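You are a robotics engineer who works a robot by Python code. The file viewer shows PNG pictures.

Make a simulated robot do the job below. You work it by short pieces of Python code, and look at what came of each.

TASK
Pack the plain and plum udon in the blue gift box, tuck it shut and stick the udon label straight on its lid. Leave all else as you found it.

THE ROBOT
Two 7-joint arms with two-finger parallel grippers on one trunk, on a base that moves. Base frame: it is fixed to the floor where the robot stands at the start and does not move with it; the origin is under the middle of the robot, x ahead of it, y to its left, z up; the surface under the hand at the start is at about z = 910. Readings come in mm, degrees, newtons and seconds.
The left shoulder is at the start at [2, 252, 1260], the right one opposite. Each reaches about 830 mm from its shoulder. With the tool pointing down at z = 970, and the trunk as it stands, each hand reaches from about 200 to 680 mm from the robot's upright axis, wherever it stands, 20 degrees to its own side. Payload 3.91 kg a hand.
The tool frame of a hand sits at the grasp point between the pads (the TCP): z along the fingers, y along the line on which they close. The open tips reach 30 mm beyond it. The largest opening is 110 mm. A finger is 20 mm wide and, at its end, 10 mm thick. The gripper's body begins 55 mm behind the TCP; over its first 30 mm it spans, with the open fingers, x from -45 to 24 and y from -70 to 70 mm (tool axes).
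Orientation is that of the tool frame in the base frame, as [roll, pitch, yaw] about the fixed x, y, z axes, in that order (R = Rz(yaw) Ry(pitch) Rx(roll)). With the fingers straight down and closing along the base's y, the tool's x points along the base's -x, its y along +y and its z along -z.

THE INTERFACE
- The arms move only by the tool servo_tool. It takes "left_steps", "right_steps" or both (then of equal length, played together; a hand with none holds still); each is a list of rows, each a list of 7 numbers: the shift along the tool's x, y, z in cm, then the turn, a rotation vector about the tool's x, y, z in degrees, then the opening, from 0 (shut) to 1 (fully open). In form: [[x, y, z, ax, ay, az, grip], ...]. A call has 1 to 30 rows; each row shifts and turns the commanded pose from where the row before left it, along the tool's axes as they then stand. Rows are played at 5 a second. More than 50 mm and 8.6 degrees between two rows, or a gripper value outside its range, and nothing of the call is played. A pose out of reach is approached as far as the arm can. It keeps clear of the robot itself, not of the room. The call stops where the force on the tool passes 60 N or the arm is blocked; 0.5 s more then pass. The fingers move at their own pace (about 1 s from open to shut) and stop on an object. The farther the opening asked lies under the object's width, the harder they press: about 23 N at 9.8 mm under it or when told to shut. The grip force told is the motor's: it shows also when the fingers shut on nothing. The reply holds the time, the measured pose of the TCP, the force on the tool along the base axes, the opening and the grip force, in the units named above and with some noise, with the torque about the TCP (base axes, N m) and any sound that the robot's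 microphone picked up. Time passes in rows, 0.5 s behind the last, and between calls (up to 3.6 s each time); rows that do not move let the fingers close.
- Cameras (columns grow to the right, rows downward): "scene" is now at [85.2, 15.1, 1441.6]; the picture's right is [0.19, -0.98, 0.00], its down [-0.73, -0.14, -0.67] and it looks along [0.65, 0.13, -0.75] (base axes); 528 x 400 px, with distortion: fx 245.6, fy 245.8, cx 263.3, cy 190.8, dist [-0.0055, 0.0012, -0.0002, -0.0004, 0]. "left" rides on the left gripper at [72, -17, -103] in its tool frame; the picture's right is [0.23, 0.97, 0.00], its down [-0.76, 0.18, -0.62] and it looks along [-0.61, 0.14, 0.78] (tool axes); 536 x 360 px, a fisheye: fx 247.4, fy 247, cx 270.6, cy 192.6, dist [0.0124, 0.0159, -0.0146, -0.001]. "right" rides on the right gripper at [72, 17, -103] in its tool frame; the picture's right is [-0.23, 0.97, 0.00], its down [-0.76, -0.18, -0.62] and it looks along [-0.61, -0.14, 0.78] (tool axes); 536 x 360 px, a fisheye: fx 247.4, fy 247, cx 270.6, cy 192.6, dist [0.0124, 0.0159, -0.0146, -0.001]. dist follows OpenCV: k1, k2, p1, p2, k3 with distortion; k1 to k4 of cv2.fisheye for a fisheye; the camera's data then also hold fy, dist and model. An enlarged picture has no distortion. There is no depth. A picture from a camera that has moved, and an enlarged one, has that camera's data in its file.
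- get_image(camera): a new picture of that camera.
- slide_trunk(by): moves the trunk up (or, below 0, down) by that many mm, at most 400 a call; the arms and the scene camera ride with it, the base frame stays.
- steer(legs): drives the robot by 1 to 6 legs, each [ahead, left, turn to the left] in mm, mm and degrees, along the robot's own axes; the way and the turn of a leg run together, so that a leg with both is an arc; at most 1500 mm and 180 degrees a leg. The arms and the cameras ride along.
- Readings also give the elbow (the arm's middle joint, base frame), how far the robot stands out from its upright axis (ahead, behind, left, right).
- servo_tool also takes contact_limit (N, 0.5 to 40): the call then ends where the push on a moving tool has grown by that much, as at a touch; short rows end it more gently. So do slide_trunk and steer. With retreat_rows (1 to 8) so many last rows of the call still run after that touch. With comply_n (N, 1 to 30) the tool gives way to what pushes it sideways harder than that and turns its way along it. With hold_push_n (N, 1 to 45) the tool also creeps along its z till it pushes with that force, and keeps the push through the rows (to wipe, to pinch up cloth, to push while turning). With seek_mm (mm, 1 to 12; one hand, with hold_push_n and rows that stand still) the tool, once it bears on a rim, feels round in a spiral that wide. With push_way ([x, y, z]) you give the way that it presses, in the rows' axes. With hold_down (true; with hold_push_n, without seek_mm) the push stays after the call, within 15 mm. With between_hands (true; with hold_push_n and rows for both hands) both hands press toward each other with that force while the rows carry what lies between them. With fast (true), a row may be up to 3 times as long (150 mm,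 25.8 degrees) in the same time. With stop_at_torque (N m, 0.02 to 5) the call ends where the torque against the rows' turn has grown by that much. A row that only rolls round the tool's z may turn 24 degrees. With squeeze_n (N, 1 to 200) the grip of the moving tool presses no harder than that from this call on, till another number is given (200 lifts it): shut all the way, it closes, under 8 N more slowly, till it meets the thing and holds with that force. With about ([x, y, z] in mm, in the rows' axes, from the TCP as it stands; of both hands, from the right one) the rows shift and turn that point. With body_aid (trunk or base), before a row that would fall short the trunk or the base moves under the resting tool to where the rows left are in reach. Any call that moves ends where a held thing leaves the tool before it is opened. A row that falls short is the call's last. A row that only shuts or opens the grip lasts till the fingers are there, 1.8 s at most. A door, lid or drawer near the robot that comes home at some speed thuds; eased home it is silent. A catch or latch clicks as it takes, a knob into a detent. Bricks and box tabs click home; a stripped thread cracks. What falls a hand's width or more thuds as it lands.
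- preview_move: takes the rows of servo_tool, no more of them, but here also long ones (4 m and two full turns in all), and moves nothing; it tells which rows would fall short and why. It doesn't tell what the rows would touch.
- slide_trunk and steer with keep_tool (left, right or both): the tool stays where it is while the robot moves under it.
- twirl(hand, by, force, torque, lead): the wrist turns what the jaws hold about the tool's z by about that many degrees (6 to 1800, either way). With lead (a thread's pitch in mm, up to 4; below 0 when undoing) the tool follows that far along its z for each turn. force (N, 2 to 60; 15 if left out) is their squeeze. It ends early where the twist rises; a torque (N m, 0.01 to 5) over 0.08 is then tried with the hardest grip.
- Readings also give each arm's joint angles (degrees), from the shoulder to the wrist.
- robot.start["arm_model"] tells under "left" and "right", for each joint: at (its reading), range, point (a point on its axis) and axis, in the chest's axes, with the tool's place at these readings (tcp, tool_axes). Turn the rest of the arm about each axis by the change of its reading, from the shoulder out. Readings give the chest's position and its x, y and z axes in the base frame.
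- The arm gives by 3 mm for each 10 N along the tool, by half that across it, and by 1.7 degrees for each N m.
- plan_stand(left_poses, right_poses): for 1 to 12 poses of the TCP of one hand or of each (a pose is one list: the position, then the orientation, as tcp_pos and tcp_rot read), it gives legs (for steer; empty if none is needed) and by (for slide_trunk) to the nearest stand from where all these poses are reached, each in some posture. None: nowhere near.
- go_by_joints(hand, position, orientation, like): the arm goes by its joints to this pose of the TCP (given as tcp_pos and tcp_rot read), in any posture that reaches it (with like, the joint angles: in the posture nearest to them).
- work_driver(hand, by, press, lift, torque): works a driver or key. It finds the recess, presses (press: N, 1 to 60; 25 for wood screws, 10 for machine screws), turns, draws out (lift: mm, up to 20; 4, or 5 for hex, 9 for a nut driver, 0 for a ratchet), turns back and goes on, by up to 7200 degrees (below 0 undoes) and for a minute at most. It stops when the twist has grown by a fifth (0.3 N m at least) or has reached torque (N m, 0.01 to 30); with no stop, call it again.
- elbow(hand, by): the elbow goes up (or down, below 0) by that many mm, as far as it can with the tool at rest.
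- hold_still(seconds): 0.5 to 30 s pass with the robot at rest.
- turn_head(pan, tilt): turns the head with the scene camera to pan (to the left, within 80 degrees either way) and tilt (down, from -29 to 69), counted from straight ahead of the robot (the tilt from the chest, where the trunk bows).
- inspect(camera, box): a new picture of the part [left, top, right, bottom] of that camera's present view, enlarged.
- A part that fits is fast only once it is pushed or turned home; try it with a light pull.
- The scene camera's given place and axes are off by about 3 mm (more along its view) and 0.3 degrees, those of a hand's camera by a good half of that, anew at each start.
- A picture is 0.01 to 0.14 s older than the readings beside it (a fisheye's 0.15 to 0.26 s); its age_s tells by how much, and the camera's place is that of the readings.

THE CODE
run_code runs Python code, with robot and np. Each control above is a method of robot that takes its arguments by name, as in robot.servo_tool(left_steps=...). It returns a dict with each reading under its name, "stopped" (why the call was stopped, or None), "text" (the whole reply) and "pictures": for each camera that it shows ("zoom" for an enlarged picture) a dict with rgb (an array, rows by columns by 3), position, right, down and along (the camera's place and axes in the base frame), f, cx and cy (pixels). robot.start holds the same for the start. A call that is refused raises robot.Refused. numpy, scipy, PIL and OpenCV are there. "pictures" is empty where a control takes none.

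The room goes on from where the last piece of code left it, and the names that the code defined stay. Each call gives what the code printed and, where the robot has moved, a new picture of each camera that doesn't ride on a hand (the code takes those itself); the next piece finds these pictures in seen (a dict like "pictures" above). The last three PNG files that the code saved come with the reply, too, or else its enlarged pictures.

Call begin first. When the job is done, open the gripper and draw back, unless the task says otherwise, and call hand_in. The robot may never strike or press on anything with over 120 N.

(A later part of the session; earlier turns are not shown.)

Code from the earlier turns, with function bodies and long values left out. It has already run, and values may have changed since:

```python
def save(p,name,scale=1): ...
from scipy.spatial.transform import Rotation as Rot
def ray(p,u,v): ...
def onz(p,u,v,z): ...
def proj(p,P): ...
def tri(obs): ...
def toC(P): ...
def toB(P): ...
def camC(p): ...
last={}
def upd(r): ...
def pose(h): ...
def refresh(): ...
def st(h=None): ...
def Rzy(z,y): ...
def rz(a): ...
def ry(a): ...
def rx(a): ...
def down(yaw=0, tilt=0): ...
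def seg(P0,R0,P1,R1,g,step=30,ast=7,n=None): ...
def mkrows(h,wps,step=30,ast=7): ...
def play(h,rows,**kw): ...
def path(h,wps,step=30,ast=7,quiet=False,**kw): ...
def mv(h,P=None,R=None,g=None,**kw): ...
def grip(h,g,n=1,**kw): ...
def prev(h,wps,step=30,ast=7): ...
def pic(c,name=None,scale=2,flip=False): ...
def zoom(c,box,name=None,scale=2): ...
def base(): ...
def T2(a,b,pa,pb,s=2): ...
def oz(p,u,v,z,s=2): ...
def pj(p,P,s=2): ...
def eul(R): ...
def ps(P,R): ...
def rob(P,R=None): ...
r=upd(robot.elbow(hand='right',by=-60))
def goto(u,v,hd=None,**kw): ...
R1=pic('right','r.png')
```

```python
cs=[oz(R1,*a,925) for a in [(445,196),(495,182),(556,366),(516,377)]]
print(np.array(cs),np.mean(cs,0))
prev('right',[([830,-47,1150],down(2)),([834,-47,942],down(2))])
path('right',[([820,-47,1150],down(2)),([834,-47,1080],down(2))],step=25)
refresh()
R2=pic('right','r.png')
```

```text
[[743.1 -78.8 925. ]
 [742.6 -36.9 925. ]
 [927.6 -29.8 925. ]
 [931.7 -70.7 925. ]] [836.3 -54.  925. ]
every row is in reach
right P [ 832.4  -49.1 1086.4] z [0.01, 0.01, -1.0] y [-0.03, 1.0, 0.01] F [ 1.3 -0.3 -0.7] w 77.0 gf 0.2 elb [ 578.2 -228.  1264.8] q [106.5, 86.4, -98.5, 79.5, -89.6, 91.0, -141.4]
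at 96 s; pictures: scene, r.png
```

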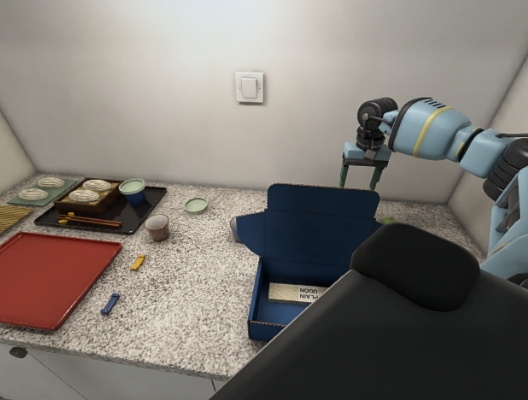

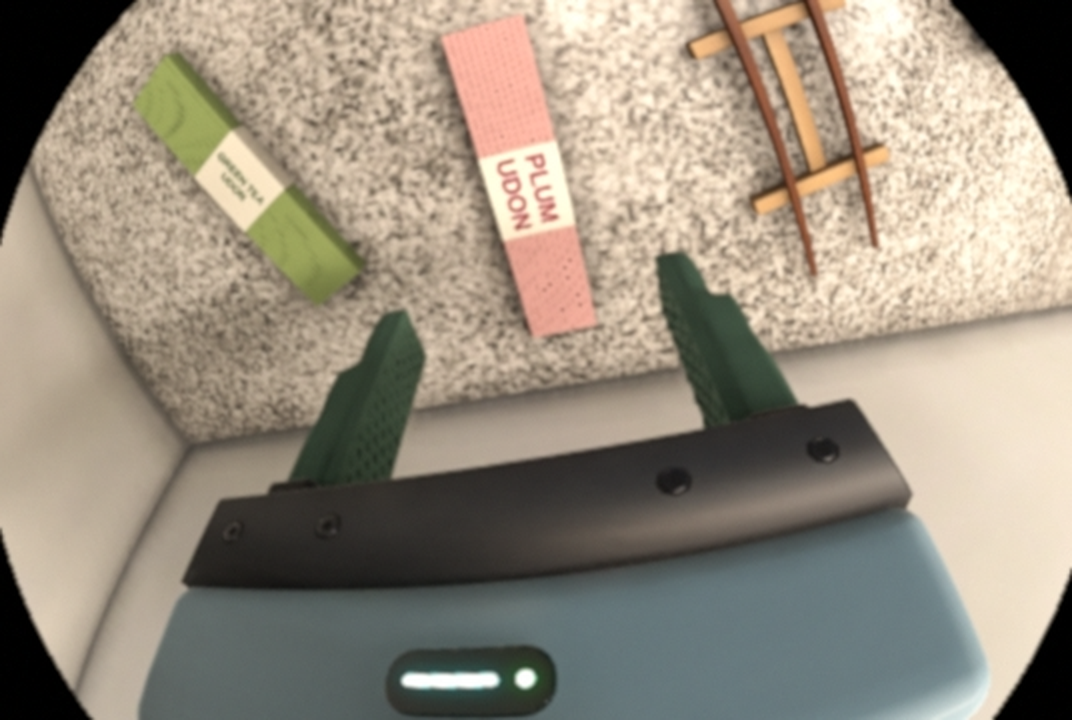

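```python
cs=np.array([oz(R2,*a,925) for a in [(442,39),(521,15),(596,324),(536,338)]])
c=cs.mean(0); d=(cs[2]+cs[3]-cs[0]-cs[1]); yw=np.degrees(np.arctan2(d[1],d[0])); print(cs,c,yw)
mv('right',[c[0],c[1],1000],down(yw),step=20)
mv('right',[c[0],c[1],955],down(yw),step=15,contact_limit=5)
mv('right',[c[0],c[1],942.5],down(yw),step=4,contact_limit=4)
R3=pic('right','r.png')
```

```text
[[743.7 -79.8 925. ]
 [741.  -39.3 925. ]
 [928.1 -31.1 925. ]
 [931.  -70.5 925. ]] [835.9 -55.2 925. ] 2.679506857463472
right P [ 836.8  -56.7 1000.8] z [0.0, 0.0, -1.0] y [-0.05, 1.0, 0.0] F [0.2 0.1 0.2] w 77.0 gf 0.1 elb [ 580.9 -220.6 1255.5] q [96.2, 84.8, -102.9, 76.2, -86.9, 77.4, -144.5]
right P [834.1 -55.  955.4] z [-0.0, 0.0, -1.0] y [-0.05, 1.0, 0.0] F [0.6 0.2 0.5] w 77.0 gf 0.1 elb [ 588.7 -208.9 1253.6] q [97.4, 82.4, -113.2, 74.2, -83.6, 69.0, -145.0]
right P [836.6 -56.5 943.1] z [0.0, 0.0, -1.0] y [-0.04, 1.0, 0.0] F [ 0.3  0.  -0.2] w 77.0 gf 0.0 elb [ 592.8 -201.5 1247.9] q [95.5, 81.4, -113.5, 72.8, -82.6, 66.9, -145.1]
at 102 s; pictures: scene, r.png
```

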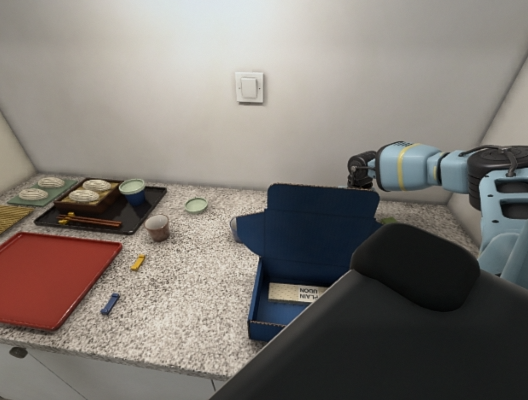

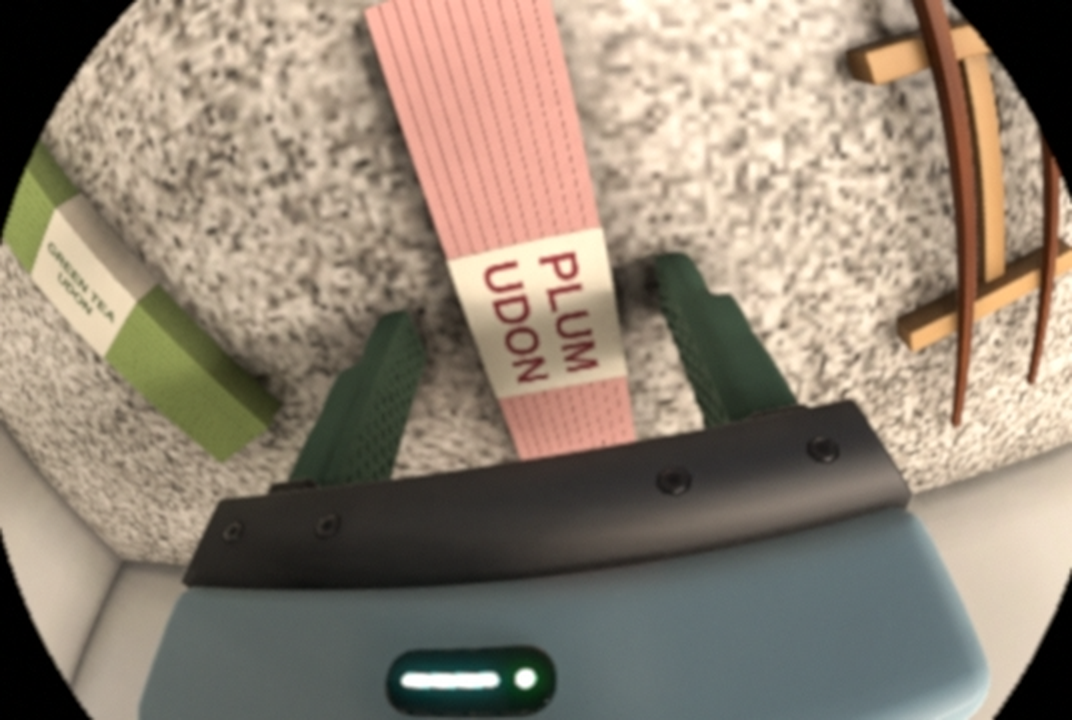

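```python
grip('right',0.0,n=2,squeeze_n=12)
mv('right',[836,-55,1060],down(2.7),step=15)
R3=pic('right','r.png')
prev('right',[([820,-30,1150],down(-90)),([770,20,1255],down(-90))])
```

```text
right P [837.2 -56.1 941.9] z [0.0, 0.0, -1.0] y [-0.04, 1.0, 0.0] F [0.5 0.1 0.4] w 42.2 gf 10.2 elb [ 591.9 -205.2 1250.1] q [95.4, 81.4, -113.5, 72.8, -82.6, 66.8, -145.1]
right P [ 837.6  -53.2 1061. ] z [0.0, -0.0, -1.0] y [-0.05, 1.0, -0.0] F [-0.3 -0.3 -1.1] w 42.2 gf 10.1 elb [ 580.6 -223.2 1266.4] q [105.5, 85.6, -102.3, 77.5, -88.7, 87.2, -143.8]
every row is in reach
at 107 s; pictures: scene, r.png
```

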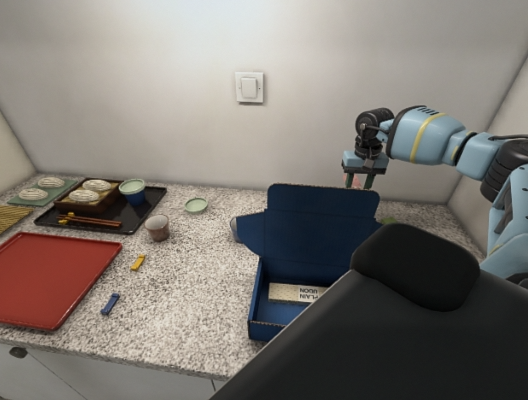

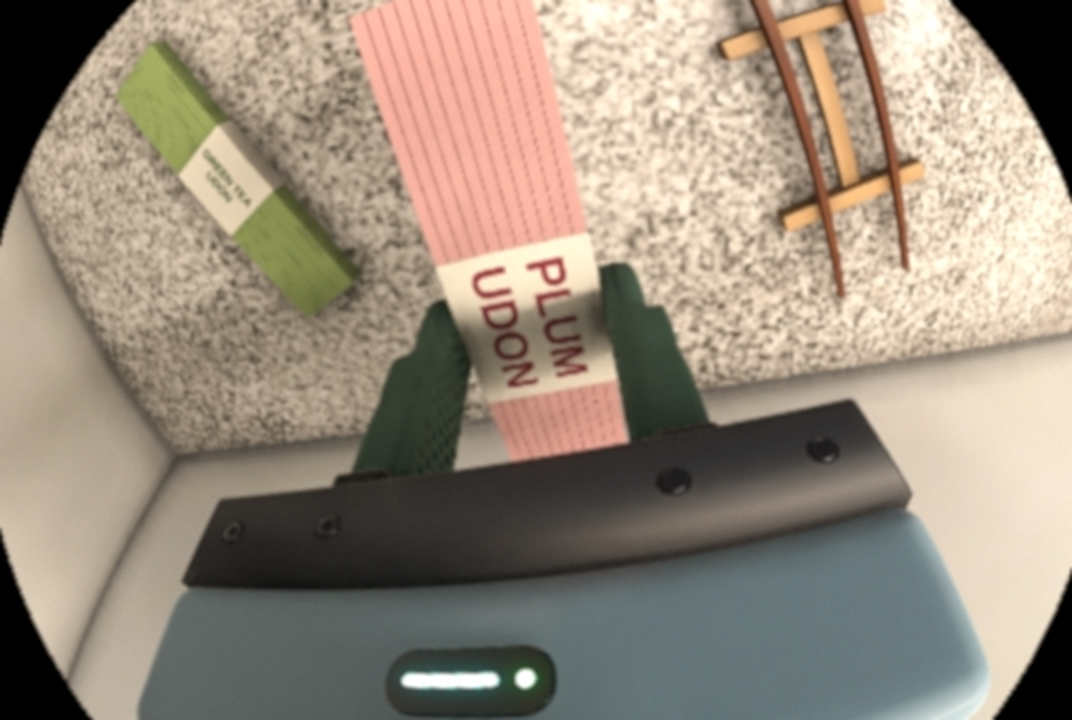

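```python
path('right',[([825,-30,1150],down(-90)),([790,30,1255],down(-90))],step=25)
```

```text
right P [ 791.8   32.5 1253. ] z [-0.01, -0.0, -1.0] y [1.0, 0.0, -0.01] F [-0.3  1.9 -1.4] w 42.2 gf 10.5 elb [ 601.2 -174.2 1312.4] q [121.8, 74.4, -90.7, 80.0, -87.0, 115.1, -36.5]
at 112 s; pictures: scene
```

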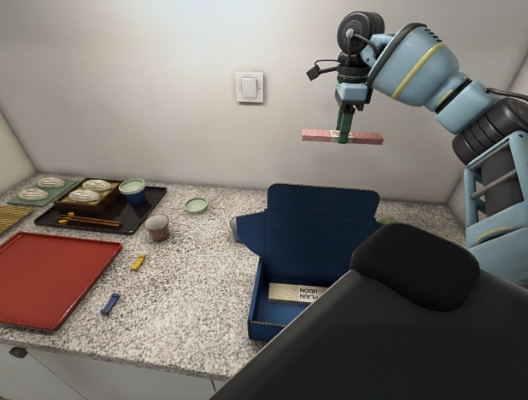

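```python
upd(robot.turn_head(pan=80,tilt=30)); pic('scene','s.png',1)
upd(robot.turn_head(pan=-40,tilt=40))
goto(10,175)
```

```text
left P [  71.7  639.8 1200. ] z [-0.0, -0.0, -1.0] y [-0.73, 0.68, 0.0] F [-0.2  0.   0.5] w 109.7 gf 0.0 elb [-219.7  675.9 1306.9] q [106.9, 55.5, -80.4, 113.1, 103.3, -104.4, 60.0]
right P [ 685.5   77.1 1253.6] z [-0.0, -0.0, -1.0] y [1.0, -0.0, -0.0] F [-0.9  0.1 -1. ] w 42.2 gf 10.5 elb [ 498.6 -127.7 1315.9] q [121.8, 74.4, -90.7, 80.1, -87.0, 115.1, -36.4]
base [  7.5 179.3] hd 47.5 out [477.0, 280.0, 580.0, 634.0] trunk [-517.0, -3.0] chest [  -3.9  162.7 1263.9]
at 118 s; pictures: scene, s.png
```

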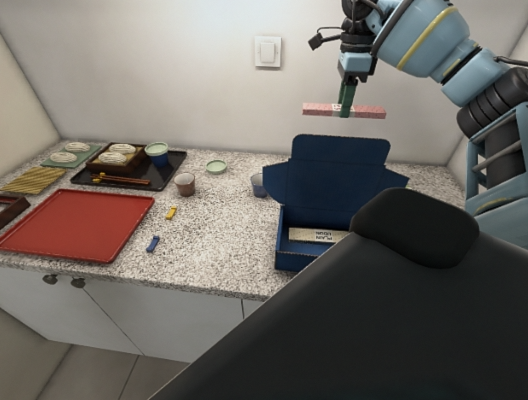

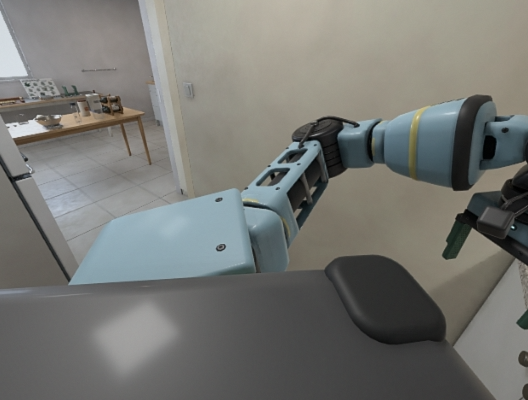

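```python
mv('right',[600,85,1255],down(-90),step=20)
goto(7.5,179.3,20,keep_tool='right')
upd(robot.turn_head(pan=-25,tilt=42))
mv('right',[495,82,1250],down(-90),step=20)
```

```text
right P [ 599.4   83.6 1262.1] z [0.0, 0.01, -1.0] y [1.0, -0.0, 0.0] F [-0.8 -0.  -0.4] w 42.2 gf 10.9 elb [ 481.1 -166.8 1311.8] q [135.7, 80.7, -100.8, 101.2, -77.6, 115.8, -19.9]
left P [ 279.9  558.3 1198.9] z [-0.0, -0.0, -1.0] y [-0.34, 0.94, -0.0] F [ 0.6  0.7 -0.3] w 109.7 gf 0.0 elb [  38.6  726.6 1307.3] q [106.9, 55.5, -80.4, 113.1, 103.3, -104.4, 60.0]
right P [ 597.    82.4 1265.4] z [0.01, 0.01, -1.0] y [1.0, -0.0, 0.01] F [-0.5  0.3 -1. ] w 42.2 gf 10.7 elb [ 393.3 -140.  1384.3] q [123.1, 37.0, -101.8, 71.0, -71.5, 100.8, -36.6]
base [  9.2 177.9] hd 19.4 out [585.0, 280.0, 580.0, 502.0] trunk [-517.0, -3.0] chest [  -9.4  171.2 1264.6]
right P [ 493.    81.3 1256.9] z [0.01, 0.0, -1.0] y [1.0, -0.0, 0.01] F [ 0.3  0.  -1.3] w 42.2 gf 10.6 elb [ 373.7 -198.5 1384.6] q [126.5, 47.0, -99.0, 99.6, -68.1, 99.3, -17.4]
at 128 s; pictures: scene
```

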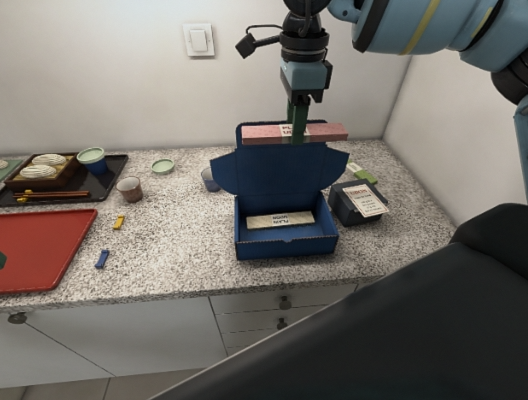

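```python
mv('right',[493,81,1130],down(-90),step=25)
mv('right',[493,81,1030],down(-90),step=20)
refresh(); st('right')
R4=pic('right','r.png')
Z3=zoom('scene',[210,140,370,280],'z1.png')
```

```text
right P [ 491.7   80.8 1130.9] z [0.0, -0.0, -1.0] y [1.0, 0.0, 0.0] F [ 0.2  0.2 -1.2] w 42.2 gf 10.5 elb [ 386.  -207.6 1336.2] q [116.6, 50.3, -106.1, 108.1, -78.0, 86.1, -15.1]
right P [ 492.2   79.  1030.4] z [-0.0, 0.0, -1.0] y [1.0, 0.0, -0.0] F [-0.6  0.1 -1.4] w 42.2 gf 10.5 elb [ 396.5 -203.4 1294.9] q [106.4, 49.9, -110.6, 108.4, -87.6, 75.7, -13.6]
right P [ 492.2   79.2 1030.4] z [-0.0, 0.0, -1.0] y [1.0, 0.0, -0.0] F [ 0.4  0.4 -1. ] w 42.2 gf 10.1 elb [ 396.5 -203.4 1294.9] q [106.4, 49.9, -110.6, 108.4, -87.6, 75.7, -13.6]
at 133 s; pictures: scene, r.png, z1.png
```

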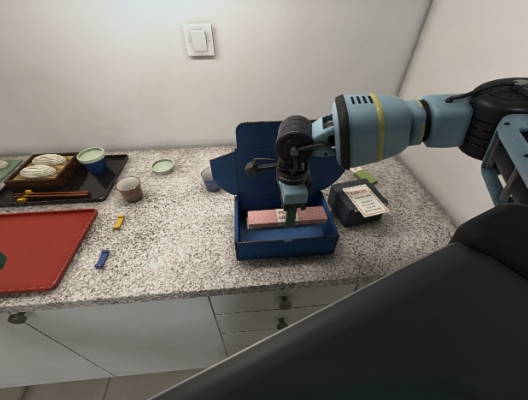

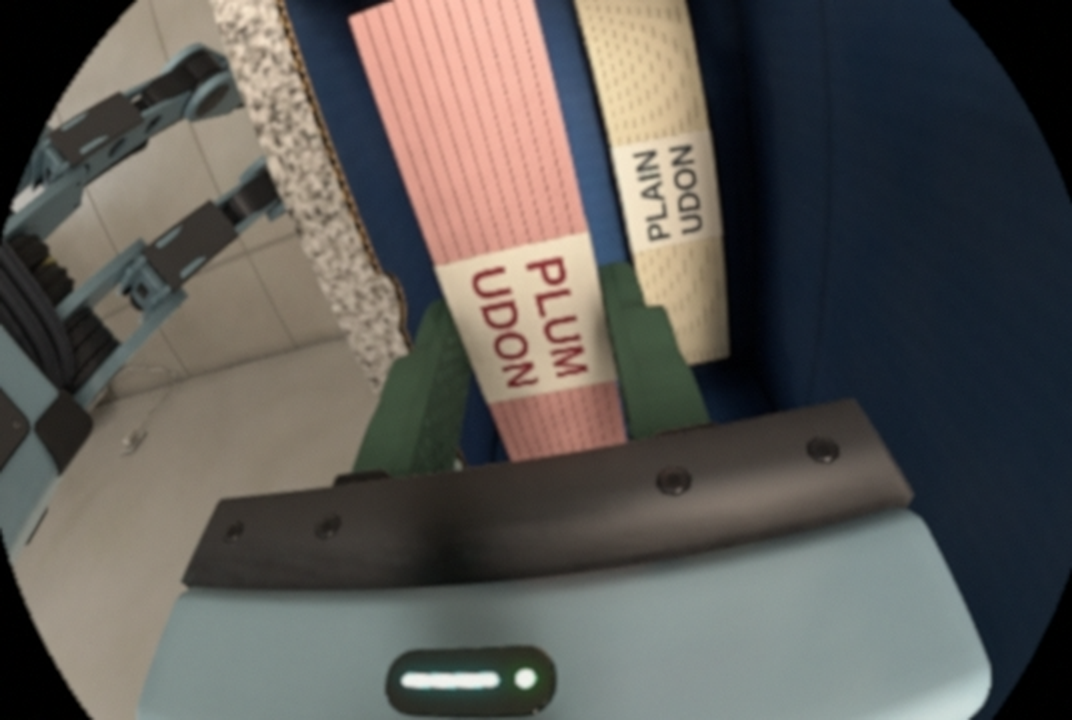

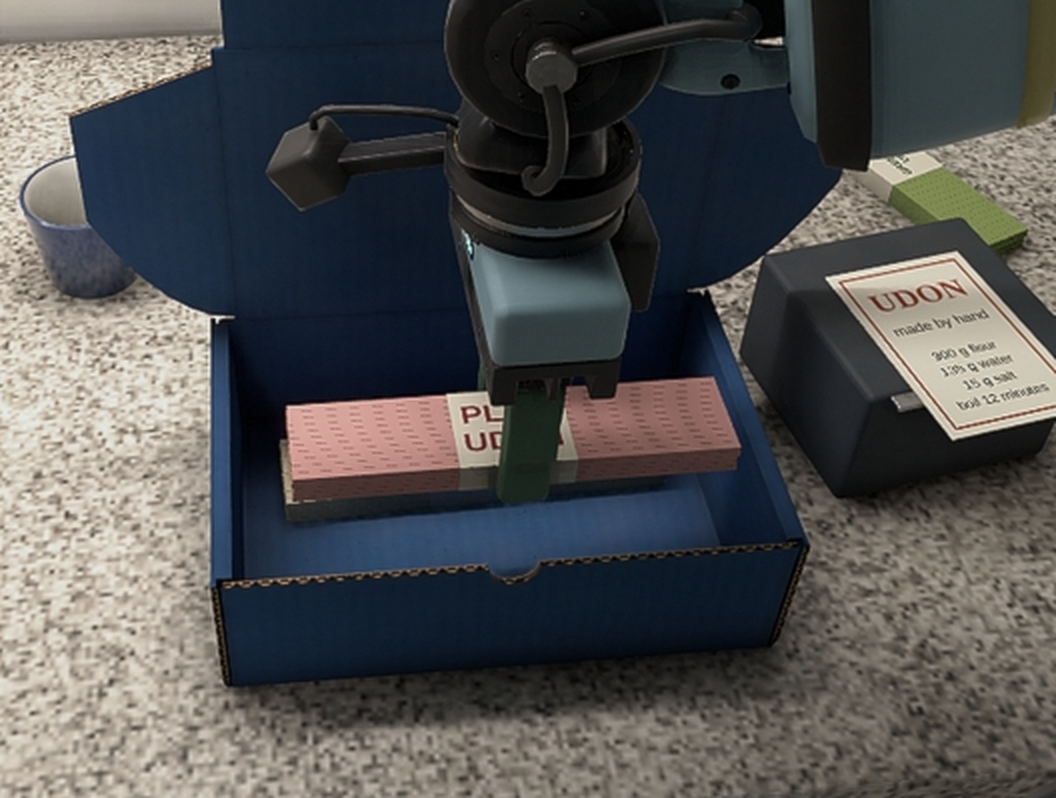

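```python
for n,a,z in [('bL front top',(293,480),1015),('bR front top',(742,448),1015),('bL back',(286,407),1015),('bR back',(713,376),1015),('FL top',(213,583),980),('FR top',(809,545),980),('plainFL',(286,503),928)]: print(n,oz(Z3,*a,z))
for n,a,z in [('plain front',(613,148),928),('plain front',(634,251),928),('plain back',(708,130),928),('plain end',(729,358),928),('wall',(340,185),980),('wall',(285,20),980)]: print(n,oz(R4,*a,z))
mv('right',[495,81,960],down(-90),step=10,contact_limit=4)
if not last['stopped']: mv('right',[495,81,940],down(-90),step=3,contact_limit=3)
R4=pic('right','r.png')
```

```text
bL front top [ 469.9  170.2 1015. ]
bR front top [ 469.8  -16.5 1015. ]
bL back [ 510.7  171.1 1015. ]
bR back [ 511.9  -15.9 1015. ]
FL top [447.9 205.4 980. ]
FR top [444. -44. 980.]
plainFL [530. 174. 928.]
plain front [528.3 107.7 928. ]
plain front [529.9  59.6 928. ]
plain back [569.1 109.4 928. ]
plain end [573.4 -10.1 928. ]
wall [436.2 129.7 980. ]
wall [437.6 188.  980. ]
right P [494.3  81.9 957.5] z [0.0, -0.0, -1.0] y [1.0, -0.0, 0.0] F [-0.  -0.2 -1.4] w 42.2 gf 10.2 elb [ 400.6 -188.4 1261.6] q [99.5, 47.1, -114.1, 104.7, -93.6, 68.6, -12.4]
right P [495.   80.9 947. ] z [0.0, -0.0, -1.0] y [1.0, -0.0, 0.0] F [-0.6 -0.4 -0.8] w 42.2 gf 10.3 elb [ 405.1 -188.9 1256.8] q [98.1, 46.9, -114.2, 104.0, -94.6, 67.6, -12.4]
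STOPPED: stopped in row 6 (right hand): the force on the tool changed by as much as was asked; the commanded pose now lies on the row's line, as far along as the tool got
at 139 s; pictures: scene, r.png
```

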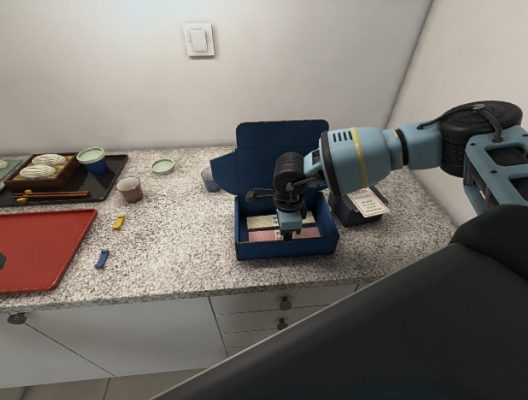

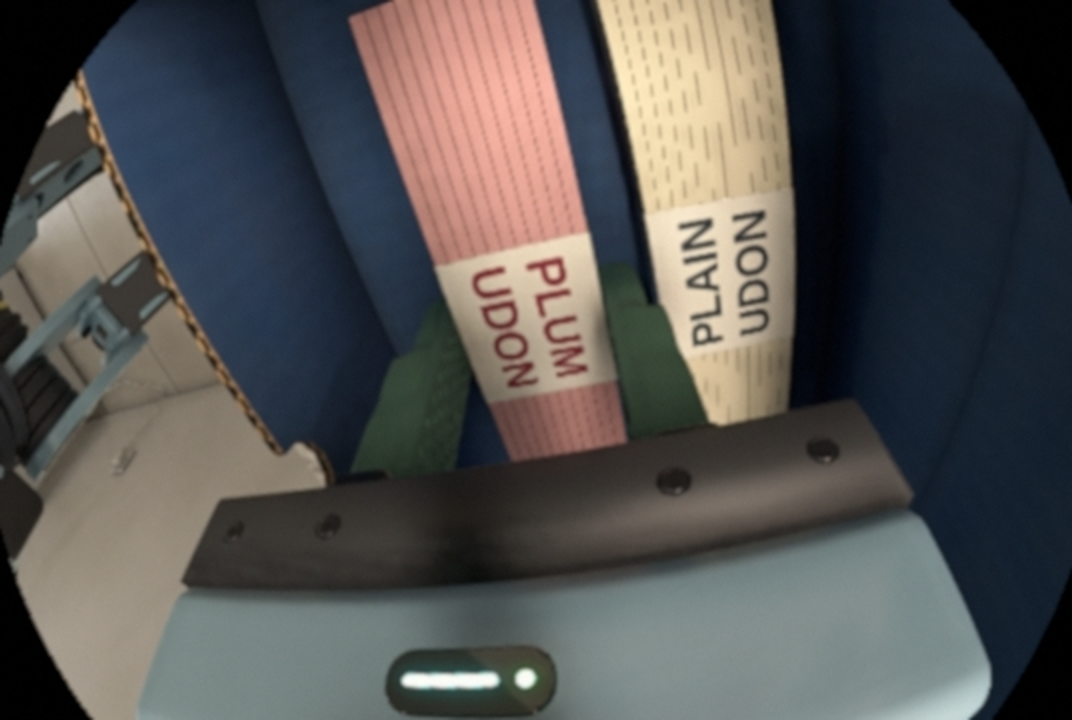

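```python
grip('right',0.44,n=2)
mv('right',[494,81,1050],down(-90),step=15)
R4=pic('right','r.png')
mv('right',[420,20,1150],down(-45),step=25)
goto(9,178,0,keep_tool='right')
upd(robot.turn_head(pan=-10,tilt=45))
```

```text
right P [494.7  82.  953.4] z [0.0, -0.0, -1.0] y [1.0, -0.0, 0.0] F [-0.2 -0.6 -0.1] w 48.5 gf 0.1 elb [ 402.5 -185.2 1259.4] q [98.6, 47.1, -113.9, 104.3, -94.2, 68.1, -12.5]
right P [ 497.2   81.4 1049.1] z [-0.01, -0.0, -1.0] y [1.0, 0.01, -0.01] F [-0.2 -0.3  0.2] w 48.5 gf 0.0 elb [ 392.2 -201.  1302.9] q [108.5, 49.7, -109.5, 107.7, -85.2, 78.0, -14.6]
right P [ 417.7   19.6 1149.8] z [0.0, 0.0, -1.0] y [0.71, 0.71, 0.01] F [-0.3  0.7 -0.3] w 48.5 gf 0.2 elb [ 338.5 -282.6 1324.4] q [120.4, 65.1, -102.3, 126.9, -76.5, 91.4, -54.6]
left P [ 389.2  450.1 1198.4] z [-0.0, -0.0, -1.0] y [-0.01, 1.0, -0.0] F [ 0.  -0.4 -0.2] w 109.7 gf 0.1 elb [ 214.8  688.9 1303.4] q [106.9, 55.5, -80.4, 113.1, 103.3, -104.4, 60.0]
right P [ 419.9   21.4 1150.4] z [0.0, -0.0, -1.0] y [0.7, 0.71, 0.0] F [ 0.7 -0.   0. ] w 48.5 gf 0.1 elb [ 281.9 -251.8 1345.2] q [114.6, 38.2, -99.5, 108.0, -75.8, 87.6, -66.4]
base [  8.9 176.5] hd 0.8 out [465.0, 280.0, 580.0, 502.0] trunk [-517.0, -2.0] chest [ -10.6  177.8 1264.7]
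at 150 s; pictures: scene, r.png
```

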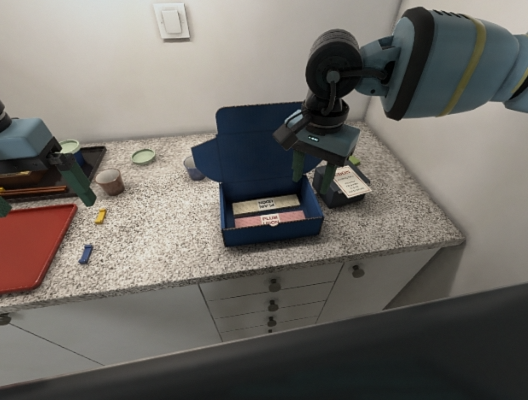

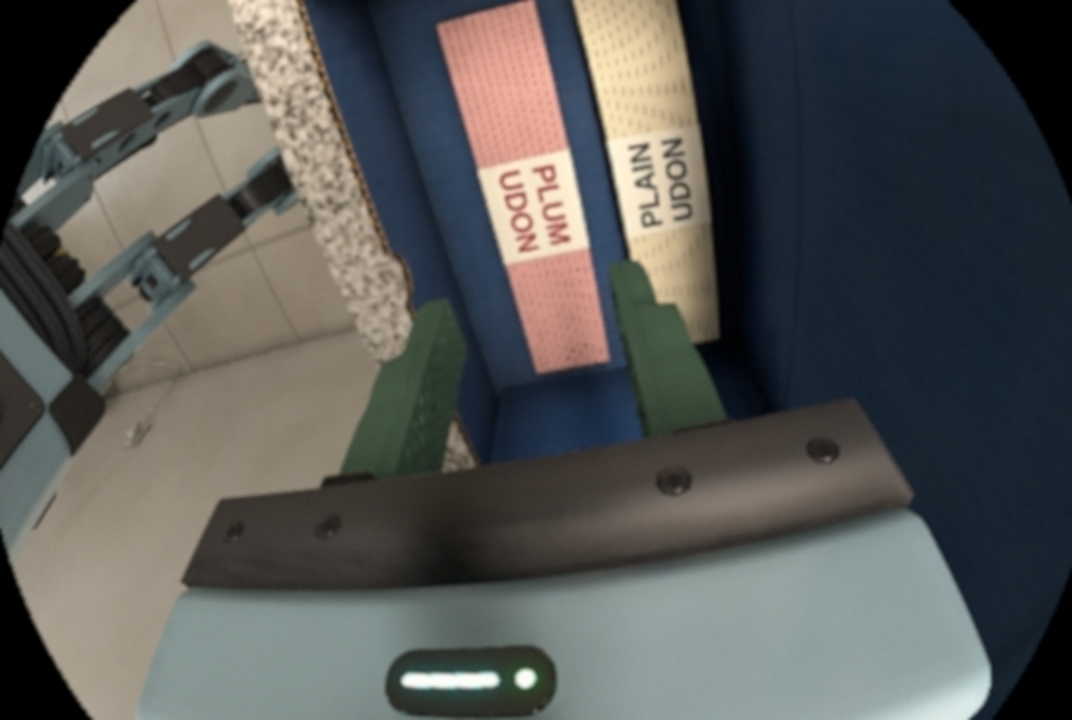

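```python
mv('right',[400,-10,1230],down(0),step=25)
upd(robot.turn_head(pan=0,tilt=42))
S3=pic('scene')
print(proj(S3,[[603,256,1107],[603,206,981],[603,-94,1107],[603,-44,981],[612,190,1197]]))
mv('left',[480,300,1130],down(-15,25),g=0.35,step=30)
refresh()
L5=pic('left','l.png')
ZC=zoom('scene',[200,100,300,220],'z1.png')
```

```text
right P [ 398.7   -9.6 1233.8] z [0.01, -0.0, -1.0] y [-0.0, 1.0, -0.0] F [ 0.1 -0.4 -0.2] w 48.5 gf 0.1 elb [ 256.1 -279.7 1364.7] q [119.3, 43.3, -90.4, 108.8, -69.4, 99.0, -112.4]
[[234.2 157.8]
 [255.5 195.3]
 [376.  158.7]
 [344.4 195.9]
 [260.7 122.4]]
left P [ 479.2  299.6 1137.5] z [0.42, -0.1, -0.9] y [0.26, 0.97, 0.01] F [0.4 0.6 0.6] w 64.1 gf 0.1 elb [ 288.7  605.4 1278.1] q [98.9, 36.6, -85.1, 111.7, 72.2, -82.6, 60.2]
at 157 s; pictures: scene, l.png, z1.png
```

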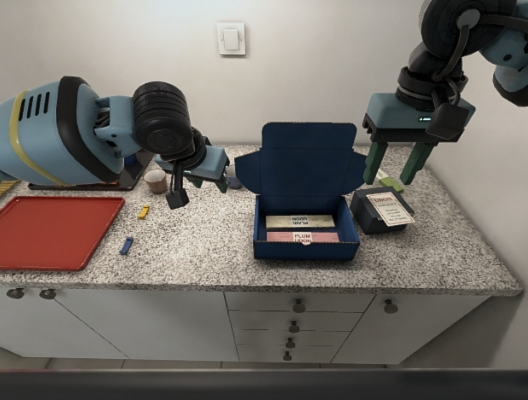

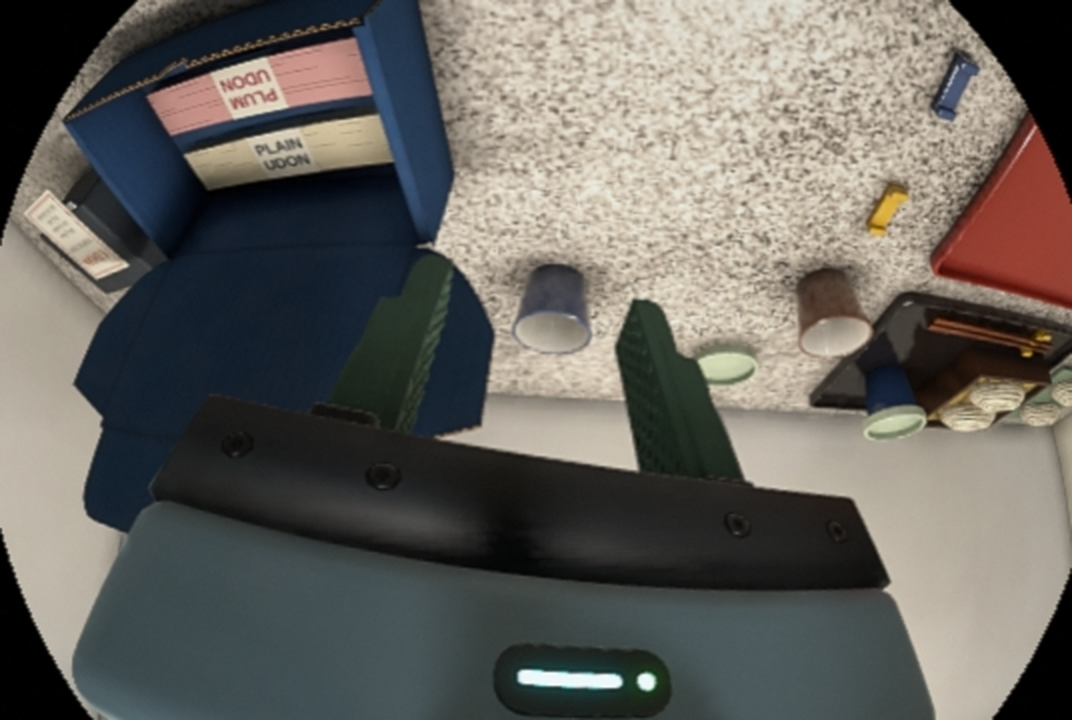

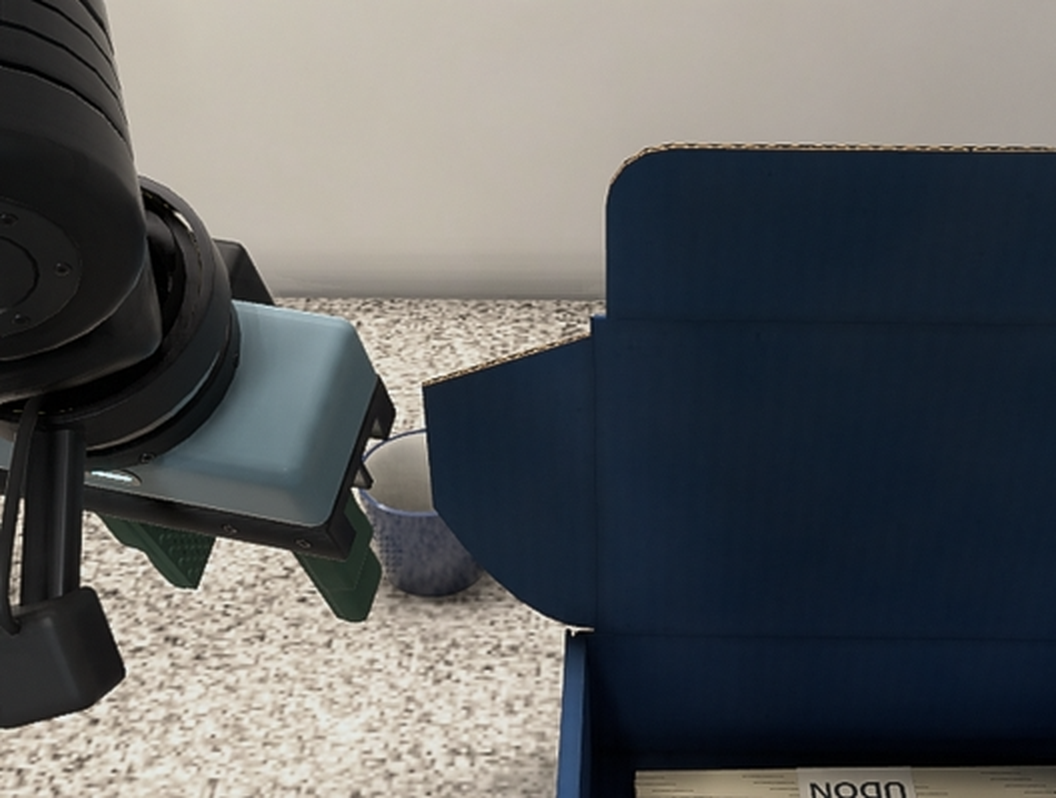

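```python
def mvx(h,P,R=None,g=None,tol=1.2,**kw):
    q=kw.pop('quiet',False)
    r=path(h,[(P,R,g)],quiet=True,**kw)
    for i in range(2):
        if r['stopped']: return r
        P1,R1=pose(h)
        ea=0 if R is None else np.degrees(Rot.from_matrix(R1.T@R).magnitude())
        if np.linalg.norm(P1-np.array(P))<tol and ea<0.8: break
        r=path(h,[(P,R,None)],quiet=True)
    if not q: st(h)
    return r
mvx('left',[590,370,1130],down(-90,35),g=0.6,step=30)
refresh()
L6=pic('left','l.png')
ZD=zoom('left',[170,20,370,220],'z1.png')
ZE=zoom('scene',[220,105,390,275],'z2.png')
```

```text
left P [ 588.3  370.3 1130.9] z [-0.0, -0.58, -0.82] y [1.0, 0.01, -0.0] F [ 0.6 -0.2  0. ] w 65.7 gf 0.1 elb [ 303.6  582.6 1240.2] q [89.8, 31.8, -71.6, 60.1, 109.2, -84.2, -62.8]
at 161 s; pictures: scene, l.png, z1.png, z2.png
```

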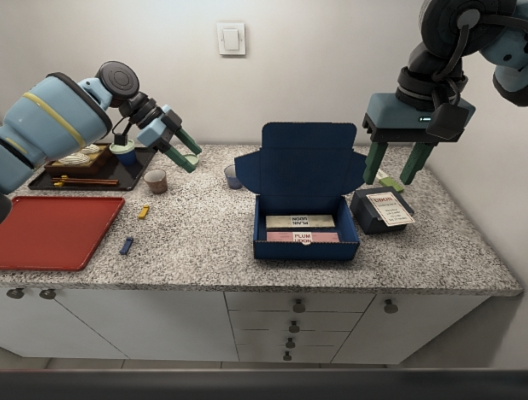

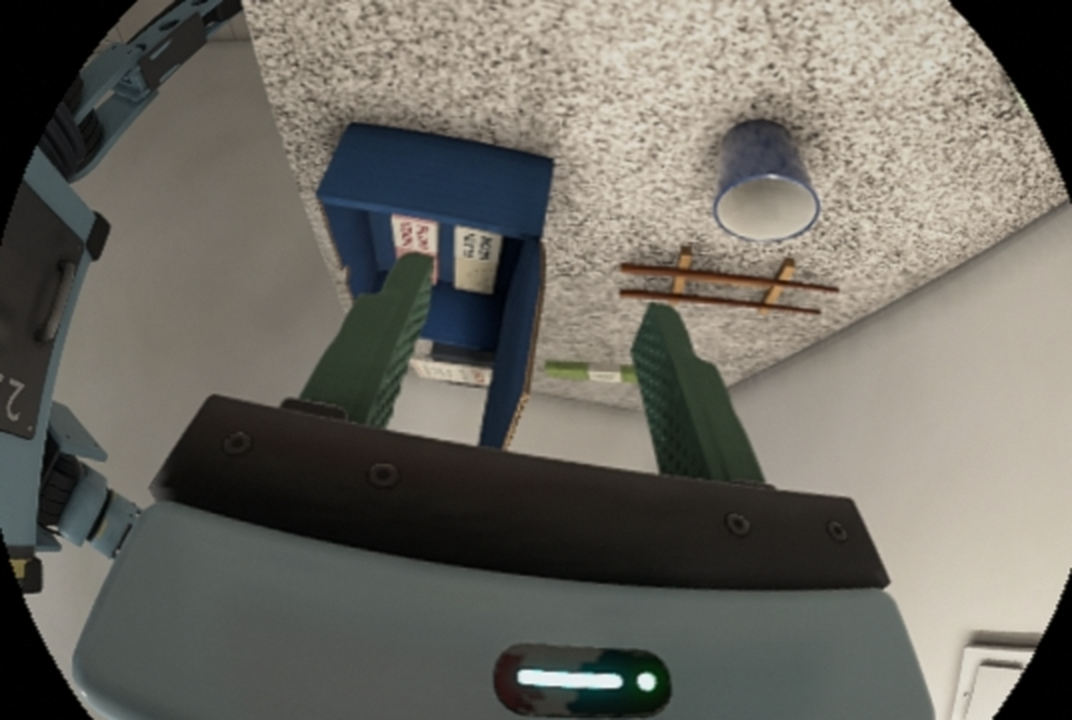

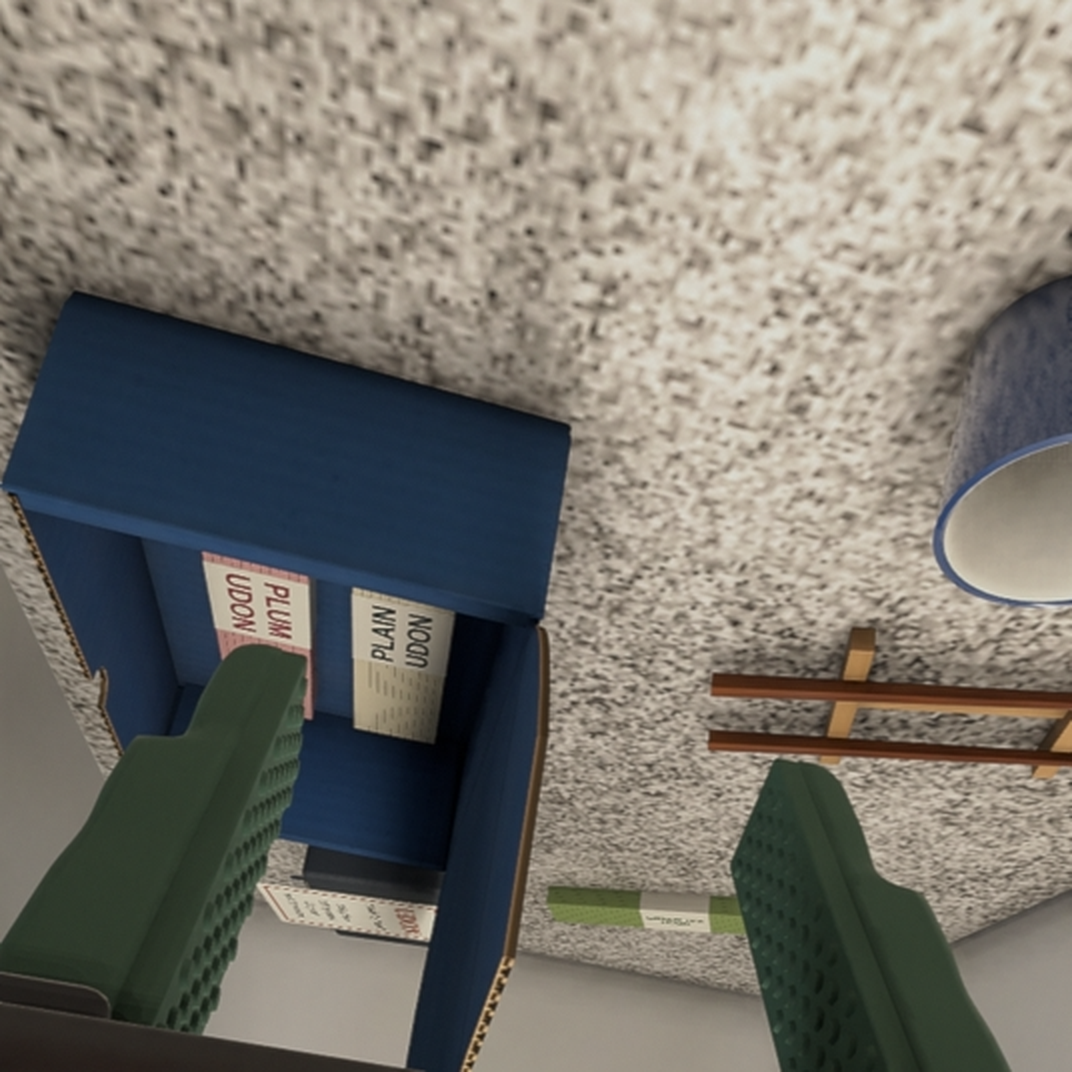

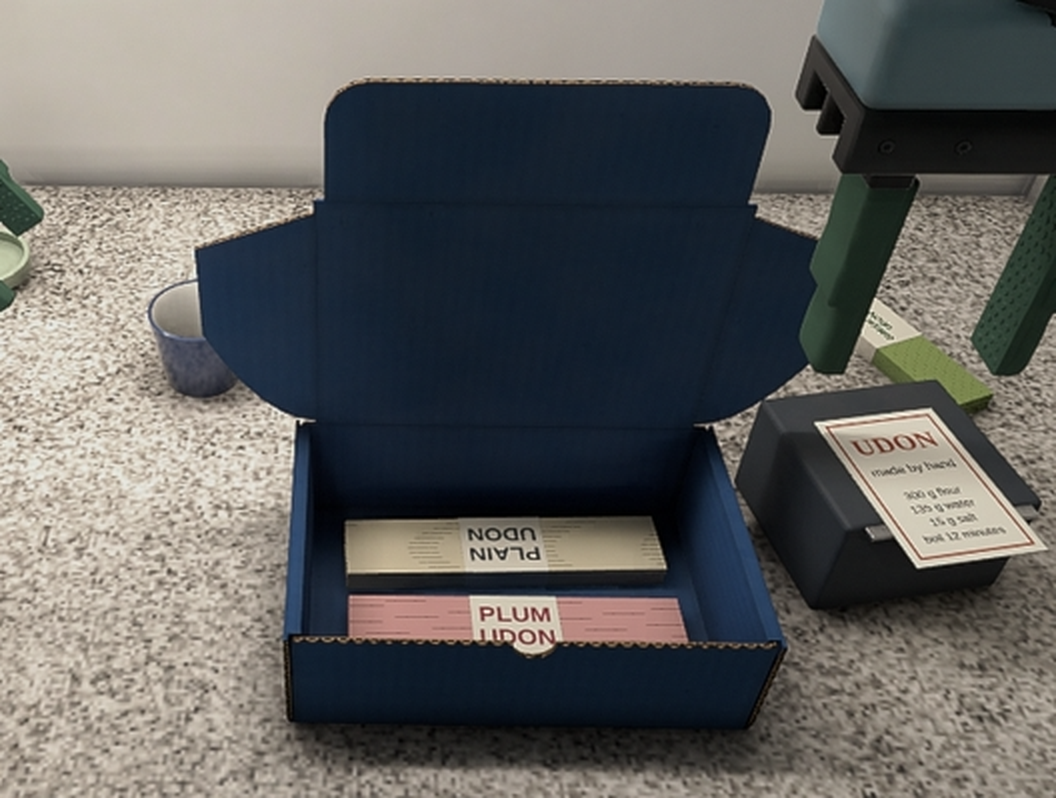

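```python
for n,a,b in [('FL bot',(76,292),(289,721)),('FL top',(3,484),(285,635)),('BL top',(545,617),(297,423)),('flap low',(511,958),(204,332))]:
    print(n,*T2(a,b,ZD,ZE))
print('BL bot',oz(ZD,571,425,909),'FLbot',oz(ZD,76,292,909),oz(ZE,289,721,909),oz(ZE,750,728,909))
def onplane(p,u,v,ax,val,s=2):
    o,d=ray(p,(u+.5)/s-.5,(v+.5)/s-.5); return o+d*(val-o[ax])/d[ax]
for n,a in dict(flapLlow=(204,332),flapLtip=(195,249),lidTL=(314,201),lidTR=(756,205),creaseLb=(319,421),creaseRb=(696,426),tuckTL=(360,80),tuckL=(325,200),tuckR=(750,203),c1=(245,385),c2=(285,414),c3=(315,420)).items(): print(n,onplane(ZE,*a,0,603))
print(T2((483,427),(195,249),L5,ZE),T2((494,335),(204,332),L5,ZE),T2((101,425),(756,205),L5,ZE))
```

```text
FL bot [442.6 206.5 910.9] [1.4, 1.4]
FL top [442.3 207.2 985.5] [2.6, 2.6]
BL top [602.  204.9 983.2] [0.3, 0.3]
flap low [ 588.9  248.6 1089.8] [21.8, 21.8]
BL bot [600.8 204.9 909. ] FLbot [441. 206. 909.] [445.  205.6 909. ] [443.3 -42.3 909. ]
flapLlow [ 603.   255.8 1051. ]
flapLtip [ 603.   256.4 1106.8]
lidTL [ 603.   193.2 1136.6]
lidTR [ 603.   -31.7 1135.7]
creaseLb [603.  191.8 983.6]
creaseRb [603.  -33.7 981.8]
tuckTL [ 603.   170.9 1203. ]
tuckL [ 603.   187.6 1137.3]
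tuckR [ 603.   -28.4 1136.9]
c1 [ 603.   234.8 1011.8]
c2 [603.  212.1 989.1]
c3 [603.  194.2 984.4]
(array([ 608.3,  258.1, 1105. ]), [1.8, 1.8]) (array([ 609.2,  256.9, 1047.1]), [0.9, 0.9]) (array([ 599.5,  -30.6, 1137.1]), [0.7, 0.7])
at 161 s; pictures: none, as the robot has not moved
```

```python
goto(20,245,-15,keep_tool='left')
upd(robot.turn_head(pan=0,tilt=42))
HU,HZ=602.5,981.
VL,VR=192.5,-32.5
def flap_pose(side,phi,alpha=0,tilt=55,d=41,s=99,n=0,flip=False):
    sg=1 if side=='L' else -1
    R=down(-90*sg,tilt)
    if flip: R=R@rz(180)
    tip=np.array([n,sg*d,s]); P=tip-30*R[:,2]
    Q=rz(sg*phi); P=Q@P; R=Q@R
    Q=ry(-alpha); P=Q@P; R=Q@R
    return P+np.array([HU,VL if sg>0 else VR,HZ]),R
for ph in (0,90,130): print(flap_pose('L',ph)[0])
prev('left',[flap_pose('L',0,d=85,s=120,n=3),flap_pose('L',0,n=3)]+[flap_pose('L',p) for p in (30,60,90,130)])
```

```text
left P [ 587.1  372.2 1131.4] z [-0.0, -0.58, -0.81] y [1.0, 0.0, -0.0] F [-0.5 -0.4  0.2] w 65.7 gf 0.1 elb [ 357.   683.  1234.9] q [86.4, 54.9, -71.8, 88.0, 108.6, -74.0, -44.6]
right P [ 344.2  -40.  1234.5] z [0.01, -0.0, -1.0] y [0.27, 0.96, -0.0] F [0.4 0.5 0.5] w 48.5 gf 0.0 elb [ 134.6 -258.4 1362.7] q [119.3, 43.3, -90.3, 108.8, -69.4, 98.9, -112.4]
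base [ 21.1 244.7] hd -14.9 out [566.0, 280.0, 581.0, 523.0] trunk [-517.0, -2.0] chest [   1.1  251.9 1264.3]
[ 602.5  258.1 1097.2]
[ 536.9  192.5 1097.2]
[ 552.3  150.3 1097.2]
every row is in reach
at 166 s; pictures: scene
```

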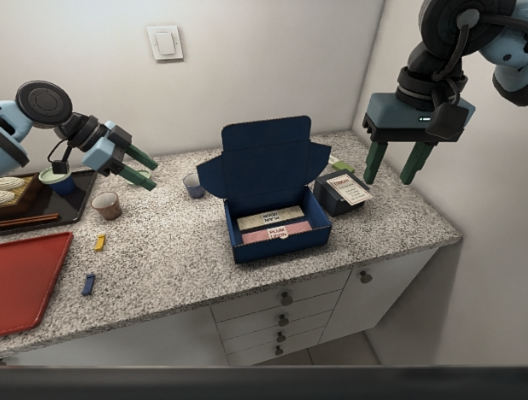

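```python
mv('right',[300,-50,1260],down(-15))
mvx('left',*flap_pose('L',0,d=80,s=122,n=3),g=0.27,step=20)
refresh()
L7=pic('left','l.png')
mvx('left',*flap_pose('L',0,n=3),step=10)
refresh()
L8=pic('left','l2.png')
ZE=zoom('scene',[160,110,300,240],'z2.png')
```

```text
right P [ 298.5  -50.5 1267.2] z [0.01, -0.01, -1.0] y [0.26, 0.97, -0.0] F [ 0.8 -0.7 -0.9] w 48.5 gf 0.2 elb [ 102.3 -277.2 1372. ] q [123.1, 48.8, -86.8, 114.8, -64.2, 103.1, -110.3]
left P [ 607.2  299.2 1120.2] z [-0.0, -0.82, -0.57] y [1.0, 0.0, -0.0] F [-0.7  0.4 -0.2] w 29.7 gf 0.3 elb [ 371.1  648.8 1193.1] q [76.3, 47.7, -64.3, 81.8, 116.8, -60.7, -53.2]
left P [ 604.9  256.7 1096.5] z [-0.0, -0.82, -0.58] y [1.0, -0.01, 0.0] F [-0.8  0.7 -0.5] w 29.7 gf 0.1 elb [ 378.   625.8 1182.4] q [76.0, 42.8, -67.3, 80.3, 114.6, -56.6, -52.4]
at 174 s; pictures: scene, l.png, l2.png, z2.png
```

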